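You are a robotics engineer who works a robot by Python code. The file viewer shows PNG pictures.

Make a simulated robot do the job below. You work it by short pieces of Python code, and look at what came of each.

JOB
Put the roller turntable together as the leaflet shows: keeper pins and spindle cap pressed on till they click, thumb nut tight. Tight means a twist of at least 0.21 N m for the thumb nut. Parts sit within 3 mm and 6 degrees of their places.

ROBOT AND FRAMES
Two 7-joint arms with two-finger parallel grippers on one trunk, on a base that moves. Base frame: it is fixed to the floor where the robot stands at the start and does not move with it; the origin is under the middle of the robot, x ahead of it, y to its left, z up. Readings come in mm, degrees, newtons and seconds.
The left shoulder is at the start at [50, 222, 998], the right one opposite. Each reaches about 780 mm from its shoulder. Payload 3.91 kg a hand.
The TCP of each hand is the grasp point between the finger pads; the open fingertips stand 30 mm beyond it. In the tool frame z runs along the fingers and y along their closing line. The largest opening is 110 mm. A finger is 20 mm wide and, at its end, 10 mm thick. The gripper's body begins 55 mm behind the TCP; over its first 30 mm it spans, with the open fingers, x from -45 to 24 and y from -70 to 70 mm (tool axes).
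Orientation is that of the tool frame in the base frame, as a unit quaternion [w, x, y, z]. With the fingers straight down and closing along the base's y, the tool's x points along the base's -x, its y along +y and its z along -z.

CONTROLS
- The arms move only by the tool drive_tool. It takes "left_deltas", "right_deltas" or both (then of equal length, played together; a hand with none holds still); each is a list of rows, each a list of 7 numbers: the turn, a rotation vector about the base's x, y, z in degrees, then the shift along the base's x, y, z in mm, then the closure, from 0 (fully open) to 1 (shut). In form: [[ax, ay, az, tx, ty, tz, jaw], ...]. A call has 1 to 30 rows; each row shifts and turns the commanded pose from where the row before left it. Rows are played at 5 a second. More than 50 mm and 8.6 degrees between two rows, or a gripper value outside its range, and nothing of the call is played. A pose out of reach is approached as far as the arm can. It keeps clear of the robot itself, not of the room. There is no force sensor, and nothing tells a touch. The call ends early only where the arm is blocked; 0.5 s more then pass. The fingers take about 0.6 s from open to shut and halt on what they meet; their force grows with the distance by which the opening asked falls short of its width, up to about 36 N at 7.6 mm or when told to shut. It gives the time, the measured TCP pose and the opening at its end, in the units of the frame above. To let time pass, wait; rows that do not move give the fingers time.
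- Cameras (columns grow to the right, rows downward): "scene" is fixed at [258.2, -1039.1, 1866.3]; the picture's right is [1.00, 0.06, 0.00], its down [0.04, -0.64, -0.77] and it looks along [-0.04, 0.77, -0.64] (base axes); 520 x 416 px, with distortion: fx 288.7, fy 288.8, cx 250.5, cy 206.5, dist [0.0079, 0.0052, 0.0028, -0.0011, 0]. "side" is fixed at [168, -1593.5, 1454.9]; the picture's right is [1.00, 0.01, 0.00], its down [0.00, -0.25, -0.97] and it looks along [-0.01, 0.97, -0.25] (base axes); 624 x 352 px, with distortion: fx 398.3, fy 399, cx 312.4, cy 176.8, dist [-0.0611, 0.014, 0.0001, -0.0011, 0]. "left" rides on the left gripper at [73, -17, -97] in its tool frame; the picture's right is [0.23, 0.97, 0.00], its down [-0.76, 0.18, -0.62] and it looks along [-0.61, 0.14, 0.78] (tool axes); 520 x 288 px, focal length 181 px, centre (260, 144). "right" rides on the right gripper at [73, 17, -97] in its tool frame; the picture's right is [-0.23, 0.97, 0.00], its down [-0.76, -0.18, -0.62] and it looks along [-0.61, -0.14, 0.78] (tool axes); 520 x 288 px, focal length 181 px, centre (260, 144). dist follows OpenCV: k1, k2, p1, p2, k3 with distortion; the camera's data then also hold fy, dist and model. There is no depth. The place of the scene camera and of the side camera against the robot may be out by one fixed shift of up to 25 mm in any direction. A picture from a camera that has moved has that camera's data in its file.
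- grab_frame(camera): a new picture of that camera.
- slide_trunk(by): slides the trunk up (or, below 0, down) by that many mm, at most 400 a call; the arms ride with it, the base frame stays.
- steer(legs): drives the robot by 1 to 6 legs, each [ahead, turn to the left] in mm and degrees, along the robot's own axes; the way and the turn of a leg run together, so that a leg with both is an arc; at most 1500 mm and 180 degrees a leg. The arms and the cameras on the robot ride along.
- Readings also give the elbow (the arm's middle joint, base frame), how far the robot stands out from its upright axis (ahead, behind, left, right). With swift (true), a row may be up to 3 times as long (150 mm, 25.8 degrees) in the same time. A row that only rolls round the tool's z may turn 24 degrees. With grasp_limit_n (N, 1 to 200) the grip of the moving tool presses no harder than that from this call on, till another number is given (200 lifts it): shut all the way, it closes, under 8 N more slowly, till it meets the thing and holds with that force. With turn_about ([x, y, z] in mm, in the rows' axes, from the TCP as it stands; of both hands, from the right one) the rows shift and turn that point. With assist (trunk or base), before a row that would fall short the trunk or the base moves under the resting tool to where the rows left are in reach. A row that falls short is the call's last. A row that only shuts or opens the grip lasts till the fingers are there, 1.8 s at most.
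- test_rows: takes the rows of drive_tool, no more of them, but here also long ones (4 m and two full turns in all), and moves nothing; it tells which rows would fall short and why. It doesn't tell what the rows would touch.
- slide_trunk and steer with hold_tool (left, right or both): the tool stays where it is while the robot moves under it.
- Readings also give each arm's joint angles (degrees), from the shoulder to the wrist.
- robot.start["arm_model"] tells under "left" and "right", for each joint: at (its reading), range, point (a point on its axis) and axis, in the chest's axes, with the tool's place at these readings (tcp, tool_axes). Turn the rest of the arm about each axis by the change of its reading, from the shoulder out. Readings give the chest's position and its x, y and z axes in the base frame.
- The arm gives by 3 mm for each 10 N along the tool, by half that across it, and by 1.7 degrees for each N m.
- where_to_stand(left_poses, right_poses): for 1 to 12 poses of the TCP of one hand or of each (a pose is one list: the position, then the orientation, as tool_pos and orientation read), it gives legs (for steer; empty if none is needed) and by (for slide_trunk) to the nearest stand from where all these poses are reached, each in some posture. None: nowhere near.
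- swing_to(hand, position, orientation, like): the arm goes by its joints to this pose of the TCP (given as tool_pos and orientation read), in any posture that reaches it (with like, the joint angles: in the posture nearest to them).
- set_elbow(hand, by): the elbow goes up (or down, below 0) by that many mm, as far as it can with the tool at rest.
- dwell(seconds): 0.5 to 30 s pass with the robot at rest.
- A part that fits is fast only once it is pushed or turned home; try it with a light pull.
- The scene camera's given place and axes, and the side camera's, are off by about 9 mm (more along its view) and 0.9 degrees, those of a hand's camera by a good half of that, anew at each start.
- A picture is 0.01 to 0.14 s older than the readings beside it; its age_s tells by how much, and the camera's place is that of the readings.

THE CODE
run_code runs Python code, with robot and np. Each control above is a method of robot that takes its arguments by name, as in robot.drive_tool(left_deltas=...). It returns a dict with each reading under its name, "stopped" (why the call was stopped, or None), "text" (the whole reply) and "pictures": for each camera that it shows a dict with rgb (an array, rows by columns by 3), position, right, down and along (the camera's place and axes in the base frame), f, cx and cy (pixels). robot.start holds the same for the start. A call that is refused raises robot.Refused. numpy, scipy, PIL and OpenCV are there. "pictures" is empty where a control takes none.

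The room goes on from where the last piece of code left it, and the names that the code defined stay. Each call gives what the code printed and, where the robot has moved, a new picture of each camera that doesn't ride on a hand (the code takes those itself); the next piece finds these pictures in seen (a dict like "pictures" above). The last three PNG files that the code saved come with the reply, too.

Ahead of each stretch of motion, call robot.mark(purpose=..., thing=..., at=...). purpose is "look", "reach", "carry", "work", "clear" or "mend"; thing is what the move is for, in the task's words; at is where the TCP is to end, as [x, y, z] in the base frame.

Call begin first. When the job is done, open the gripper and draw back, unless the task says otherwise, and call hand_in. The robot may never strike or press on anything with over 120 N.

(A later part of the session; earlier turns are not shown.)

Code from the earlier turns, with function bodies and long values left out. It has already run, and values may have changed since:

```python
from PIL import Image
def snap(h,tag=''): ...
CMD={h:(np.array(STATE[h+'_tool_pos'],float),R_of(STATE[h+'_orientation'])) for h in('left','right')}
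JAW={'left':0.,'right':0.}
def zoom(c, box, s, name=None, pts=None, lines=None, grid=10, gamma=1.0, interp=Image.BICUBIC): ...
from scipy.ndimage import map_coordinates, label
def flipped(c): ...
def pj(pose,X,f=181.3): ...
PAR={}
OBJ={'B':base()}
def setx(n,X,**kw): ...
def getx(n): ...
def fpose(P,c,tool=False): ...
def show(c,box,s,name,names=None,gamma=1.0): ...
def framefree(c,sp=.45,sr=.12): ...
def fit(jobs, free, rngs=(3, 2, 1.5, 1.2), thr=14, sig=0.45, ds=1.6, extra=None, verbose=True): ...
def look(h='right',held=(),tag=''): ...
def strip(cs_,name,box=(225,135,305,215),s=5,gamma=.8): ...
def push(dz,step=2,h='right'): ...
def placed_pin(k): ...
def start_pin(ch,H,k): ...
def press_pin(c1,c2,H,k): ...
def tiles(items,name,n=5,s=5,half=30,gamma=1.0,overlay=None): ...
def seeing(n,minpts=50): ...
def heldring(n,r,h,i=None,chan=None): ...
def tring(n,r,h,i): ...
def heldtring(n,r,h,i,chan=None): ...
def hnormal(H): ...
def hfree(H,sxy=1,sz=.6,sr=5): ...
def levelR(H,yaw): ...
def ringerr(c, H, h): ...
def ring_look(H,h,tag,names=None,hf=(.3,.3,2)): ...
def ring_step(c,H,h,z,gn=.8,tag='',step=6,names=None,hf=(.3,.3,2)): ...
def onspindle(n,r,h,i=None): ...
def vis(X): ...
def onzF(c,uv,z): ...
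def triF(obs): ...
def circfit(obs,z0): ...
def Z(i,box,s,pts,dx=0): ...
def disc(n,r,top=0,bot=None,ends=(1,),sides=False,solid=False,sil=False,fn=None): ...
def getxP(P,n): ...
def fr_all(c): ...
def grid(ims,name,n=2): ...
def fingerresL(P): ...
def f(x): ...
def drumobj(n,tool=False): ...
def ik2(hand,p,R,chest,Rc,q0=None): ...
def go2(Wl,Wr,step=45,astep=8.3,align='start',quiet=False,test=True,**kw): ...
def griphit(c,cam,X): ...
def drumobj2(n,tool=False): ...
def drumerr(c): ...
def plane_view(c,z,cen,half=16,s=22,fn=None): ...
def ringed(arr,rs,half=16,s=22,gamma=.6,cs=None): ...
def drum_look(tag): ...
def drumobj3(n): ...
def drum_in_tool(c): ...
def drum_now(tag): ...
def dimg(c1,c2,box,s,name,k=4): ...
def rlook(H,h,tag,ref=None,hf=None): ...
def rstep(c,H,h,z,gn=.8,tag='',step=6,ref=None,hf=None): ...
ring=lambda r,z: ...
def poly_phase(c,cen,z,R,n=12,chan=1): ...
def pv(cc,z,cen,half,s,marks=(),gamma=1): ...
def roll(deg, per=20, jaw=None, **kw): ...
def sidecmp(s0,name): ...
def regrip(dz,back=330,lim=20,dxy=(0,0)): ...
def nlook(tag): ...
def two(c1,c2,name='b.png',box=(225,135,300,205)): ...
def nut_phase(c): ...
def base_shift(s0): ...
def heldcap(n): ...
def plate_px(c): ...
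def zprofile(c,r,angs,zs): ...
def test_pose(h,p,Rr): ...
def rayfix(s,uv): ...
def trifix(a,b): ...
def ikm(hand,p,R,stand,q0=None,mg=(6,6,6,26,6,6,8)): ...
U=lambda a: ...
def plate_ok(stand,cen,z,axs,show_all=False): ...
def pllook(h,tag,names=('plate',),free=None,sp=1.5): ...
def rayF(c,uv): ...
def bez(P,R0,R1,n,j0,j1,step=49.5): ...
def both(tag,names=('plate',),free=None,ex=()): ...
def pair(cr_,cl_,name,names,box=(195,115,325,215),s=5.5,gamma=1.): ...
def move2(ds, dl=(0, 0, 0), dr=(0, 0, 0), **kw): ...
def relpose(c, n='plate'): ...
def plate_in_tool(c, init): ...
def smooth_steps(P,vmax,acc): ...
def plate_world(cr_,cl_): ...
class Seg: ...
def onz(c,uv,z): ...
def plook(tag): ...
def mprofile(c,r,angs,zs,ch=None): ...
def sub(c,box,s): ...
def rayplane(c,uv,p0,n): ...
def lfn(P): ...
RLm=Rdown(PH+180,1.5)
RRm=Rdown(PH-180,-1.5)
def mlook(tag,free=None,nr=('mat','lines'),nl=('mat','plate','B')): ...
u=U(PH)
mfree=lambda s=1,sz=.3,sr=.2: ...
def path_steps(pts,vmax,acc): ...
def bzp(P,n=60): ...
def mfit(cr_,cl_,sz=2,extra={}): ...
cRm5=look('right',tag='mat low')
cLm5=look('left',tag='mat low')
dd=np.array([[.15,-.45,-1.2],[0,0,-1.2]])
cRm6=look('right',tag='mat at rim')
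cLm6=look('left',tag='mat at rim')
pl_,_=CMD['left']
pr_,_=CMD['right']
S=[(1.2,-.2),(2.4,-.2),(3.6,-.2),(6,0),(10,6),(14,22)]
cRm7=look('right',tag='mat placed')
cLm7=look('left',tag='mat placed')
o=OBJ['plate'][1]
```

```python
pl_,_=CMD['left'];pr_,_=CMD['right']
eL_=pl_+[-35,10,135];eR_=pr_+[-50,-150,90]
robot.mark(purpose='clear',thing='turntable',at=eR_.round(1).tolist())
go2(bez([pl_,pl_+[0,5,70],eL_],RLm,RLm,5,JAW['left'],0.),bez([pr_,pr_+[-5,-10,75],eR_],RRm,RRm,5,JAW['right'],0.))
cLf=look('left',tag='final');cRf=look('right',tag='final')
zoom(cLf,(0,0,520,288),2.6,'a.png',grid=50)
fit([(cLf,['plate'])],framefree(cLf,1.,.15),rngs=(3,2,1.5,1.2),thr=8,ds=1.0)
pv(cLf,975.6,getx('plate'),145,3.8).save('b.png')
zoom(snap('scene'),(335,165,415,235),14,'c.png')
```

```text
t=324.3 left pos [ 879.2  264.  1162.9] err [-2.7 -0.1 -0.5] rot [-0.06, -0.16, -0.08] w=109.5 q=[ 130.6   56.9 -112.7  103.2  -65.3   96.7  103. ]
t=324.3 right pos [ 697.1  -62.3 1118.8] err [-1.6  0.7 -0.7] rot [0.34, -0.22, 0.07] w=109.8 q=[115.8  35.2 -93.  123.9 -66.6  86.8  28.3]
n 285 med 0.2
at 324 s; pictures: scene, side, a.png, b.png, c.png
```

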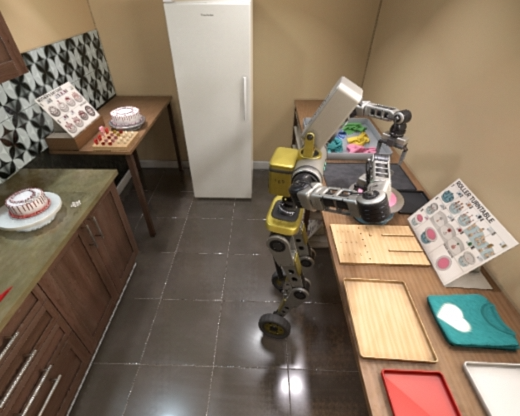

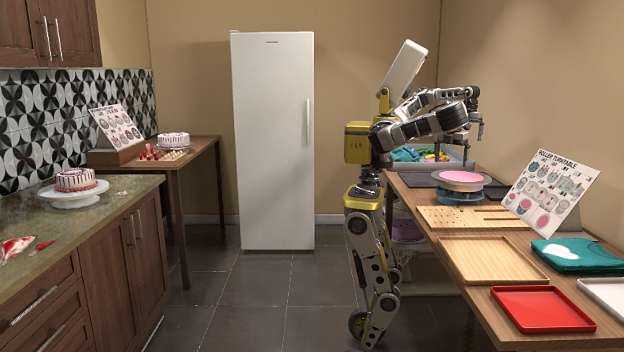

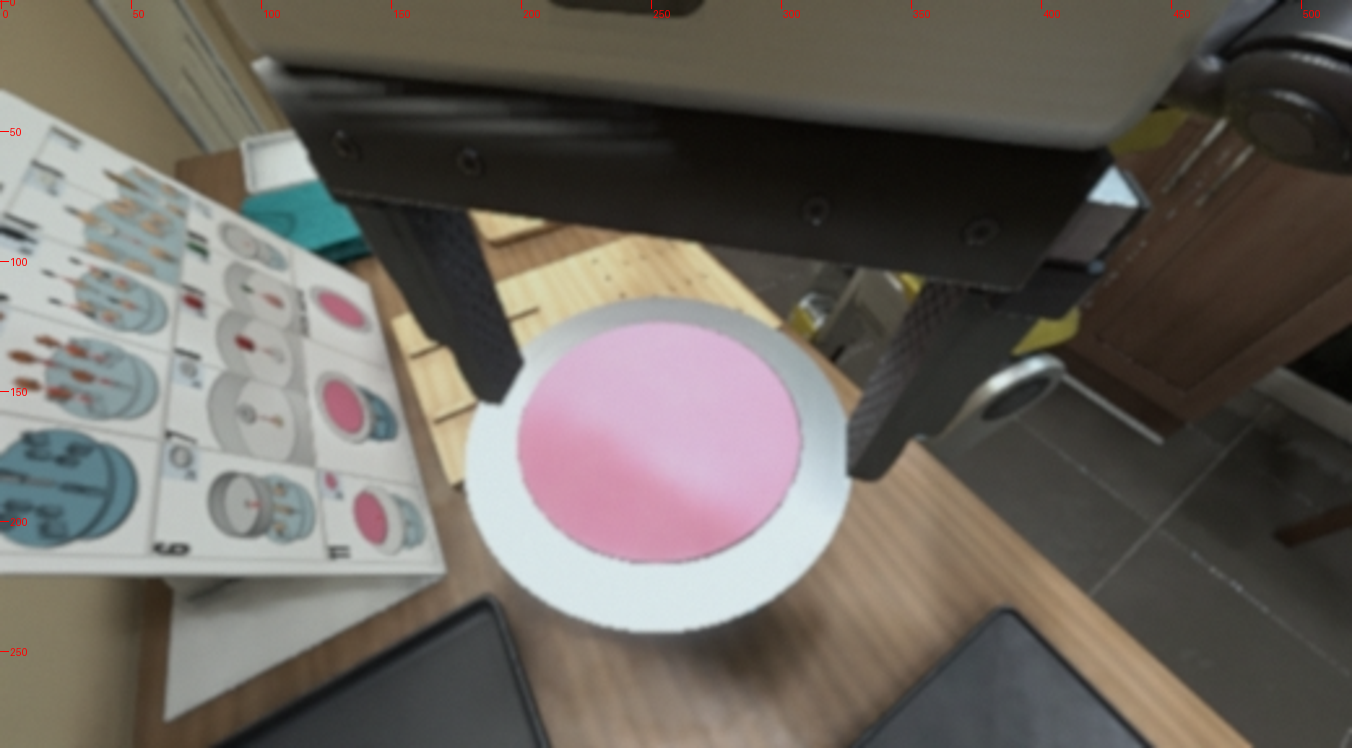

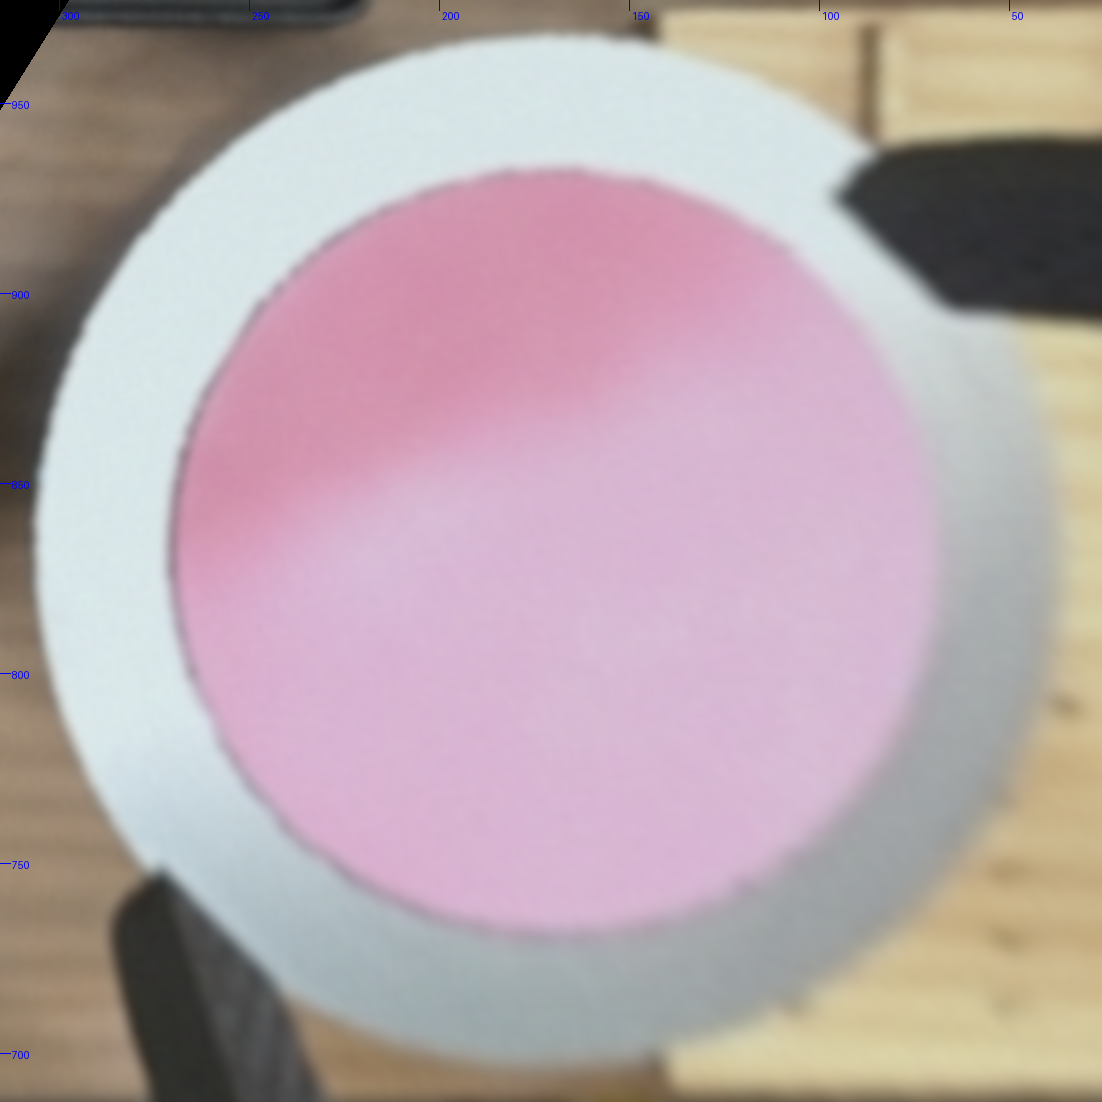

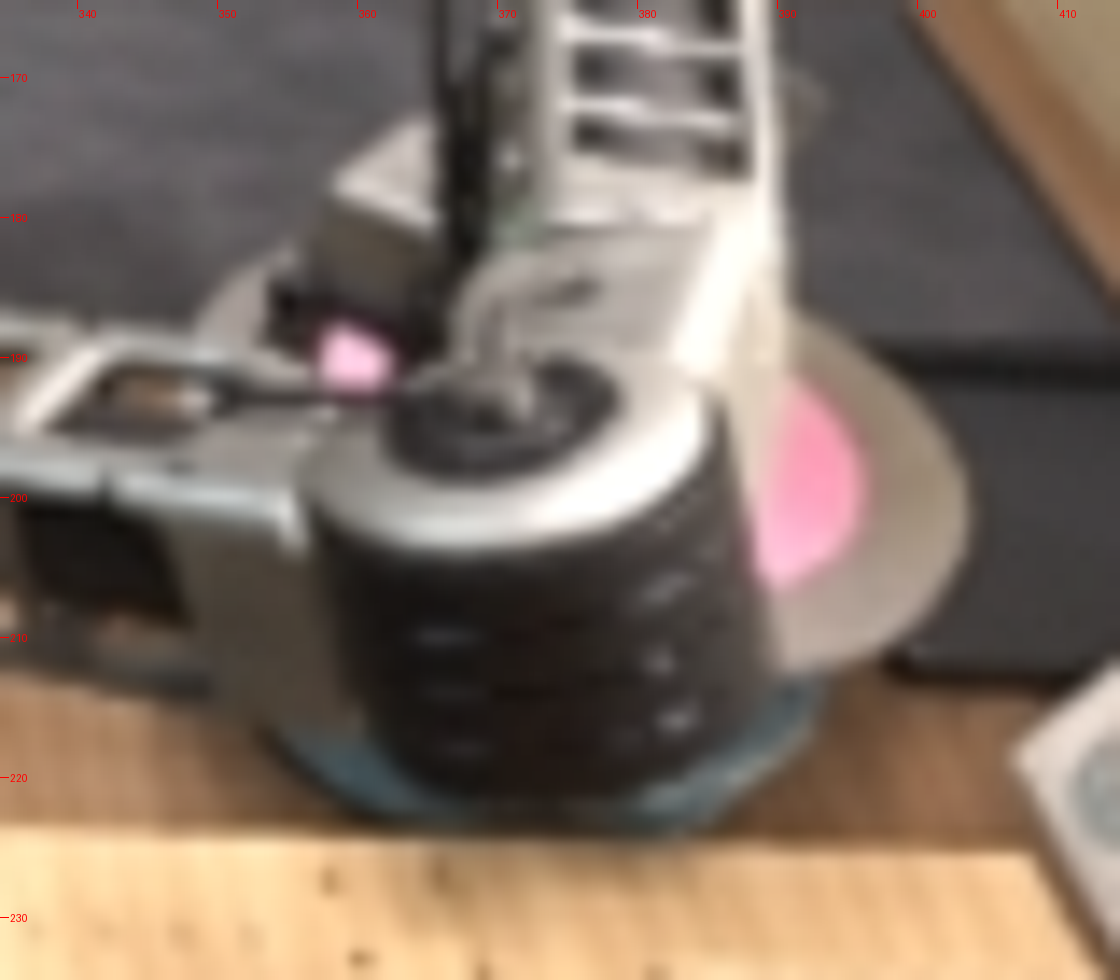

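```python
OBJ['mat'][0].chan=[1,-1,0];OBJ['mat'][0].solid=False
setx('mat',getx('plate')+[0,0,1.5]);PAR['mat_rx']=0.;PAR['mat_ry']=0.
fr={**framefree(cRm7,1.,.15),**framefree(cLm7,1.,.15),**framefree(cLf,1.,.15),**hfree('mat',3,3,2)}
SD=fit([(c,['mat','plate']) for c in(cRm7,cLm7,cLf)],fr,rngs=(3,2,1.5,1.2),thr=6,ds=1.0)
print('mat-plate',(getx('mat')-getx('plate')).round(2).tolist(),[round(float(SD['mat_'+k]),2) for k in('x','y','z','rx','ry')],'tilt',round(PAR['mat_rx'],2),round(PAR['mat_ry'],2))
# dark gap along the seam, by direction
def seam(c,angs):
    im=flipped(c).astype(float);r=np.linspace(94,108,57);out=[]
    for a0 in angs:
        a=np.radians(np.arange(a0-4,a0+4.1,1));X=np.stack([PAR['plate_x']+np.outer(np.cos(a),r),PAR['plate_y']+np.outer(np.sin(a),r),np.full((len(a),len(r)),PAR['plate_z'])],-1).reshape(-1,3);uv=pj(fpose(PAR,c),X)
        if uv[:,1].max()>286 or uv[:,0].min()<1 or uv[:,0].max()>518: continue
        V=np.stack([map_coordinates(im[...,k],[uv[:,1],uv[:,0]],order=3).reshape(len(a),-1).mean(0) for k in range(3)],-1);pk=V[:,0]-V[:,1];h=(pk[:8].mean()+pk[-8:].mean())/2
        out.append((a0,round(float(r[np.argmax(pk<h)]),1),int(min(V[:8,0].mean(),V[-8:,0].mean())-V[:,0].min())))
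    return out
print('R',seam(cRm7,range(160,300,15)));print('Lf',seam(cLf,range(0,360,20)))
s=snap('side');zoom(s,(420,155,500,210),16,'a.png')
p0=robot.start['pictures']['scene']['rgb'];p1=snap('scene')['rgb']
Image.fromarray(np.hstack([p0[90:,280:],p1[90:,280:]])).resize((1440,978),Image.BICUBIC).save('b.png')
```

```text
n 868 med 0.19
mat-plate [0.13, -0.31, 1.72] [0.42, 0.42, 0.66, 0.61, 0.65] tilt -0.57 0.4
R [(160, 101.2, 71), (175, 101.2, 80), (190, 101.2, 61), (205, 101.2, 36), (220, 101.2, 24), (235, 101.2, 1), (250, 101.2, 16), (265, 101.2, 12)]
Lf [(0, 100.5, 10), (20, 100.0, 14), (40, 99.8, 22), (60, 99.2, 21), (80, 99.5, 42), (100, 99.8, 36), (120, 100.0, 16), (140, 100.8, 7), (160, 101.2, 1), (180, 101.8, 0), (200, 102.0, 0), (220, 102.5, 1), (240, 103.0, 2), (260, 102.2, 1), (280, 102.0, 0), (300, 101.2, 0), (320, 101.2, 5), (340, 101.0, 7)]
at 324 s; pictures: a.png, b.png
```

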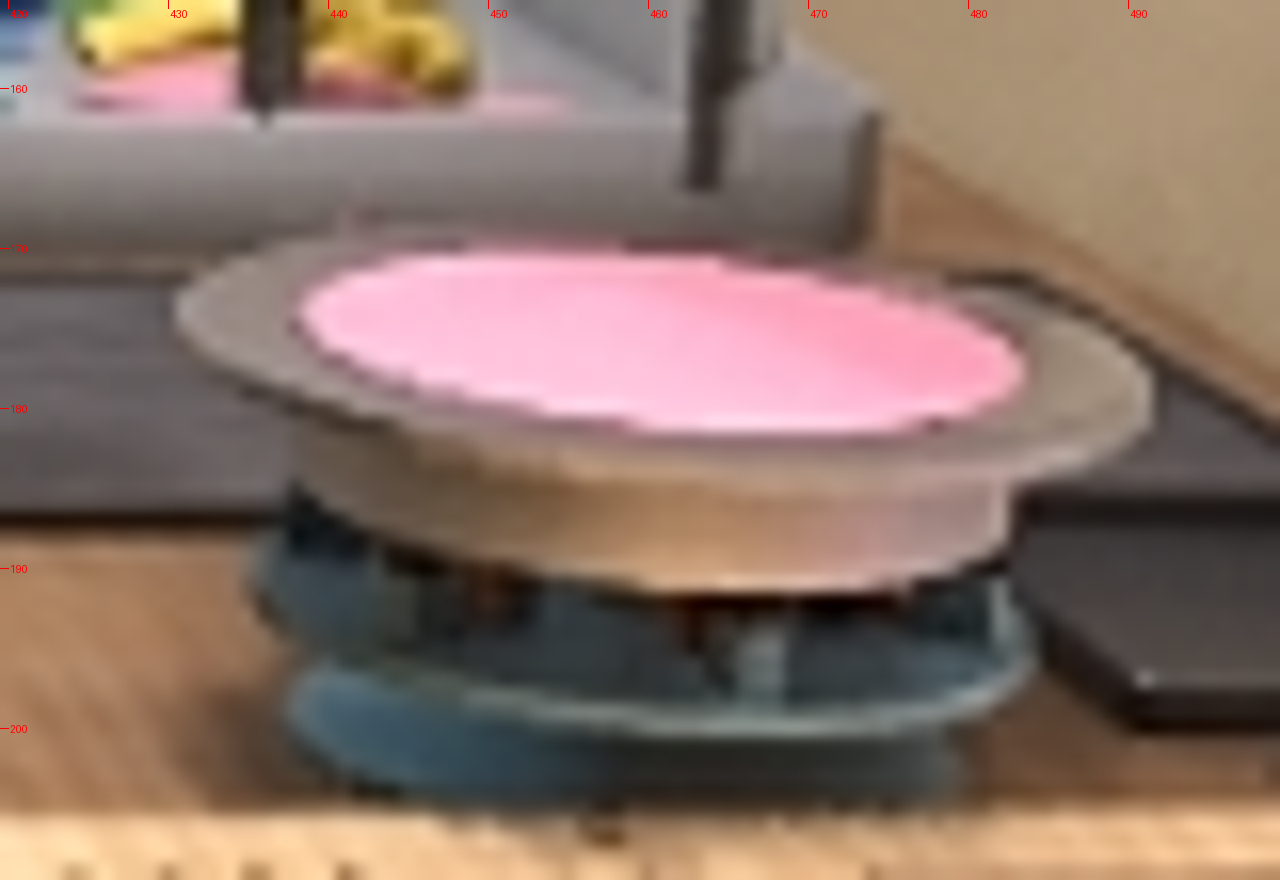

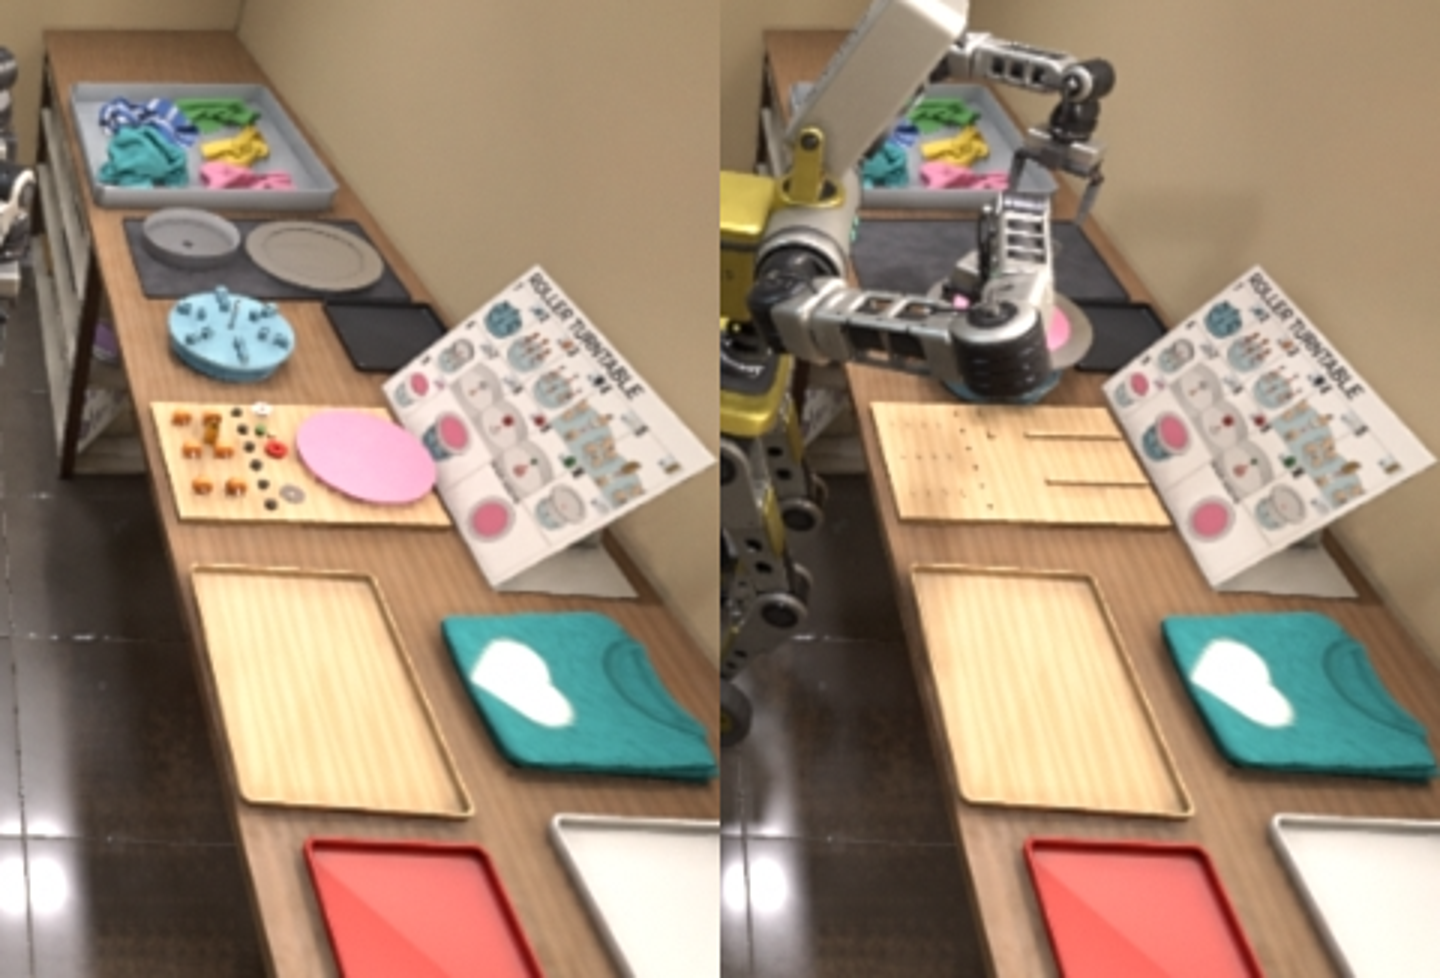

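Request:
hand_in()

```text
Handed in.
```

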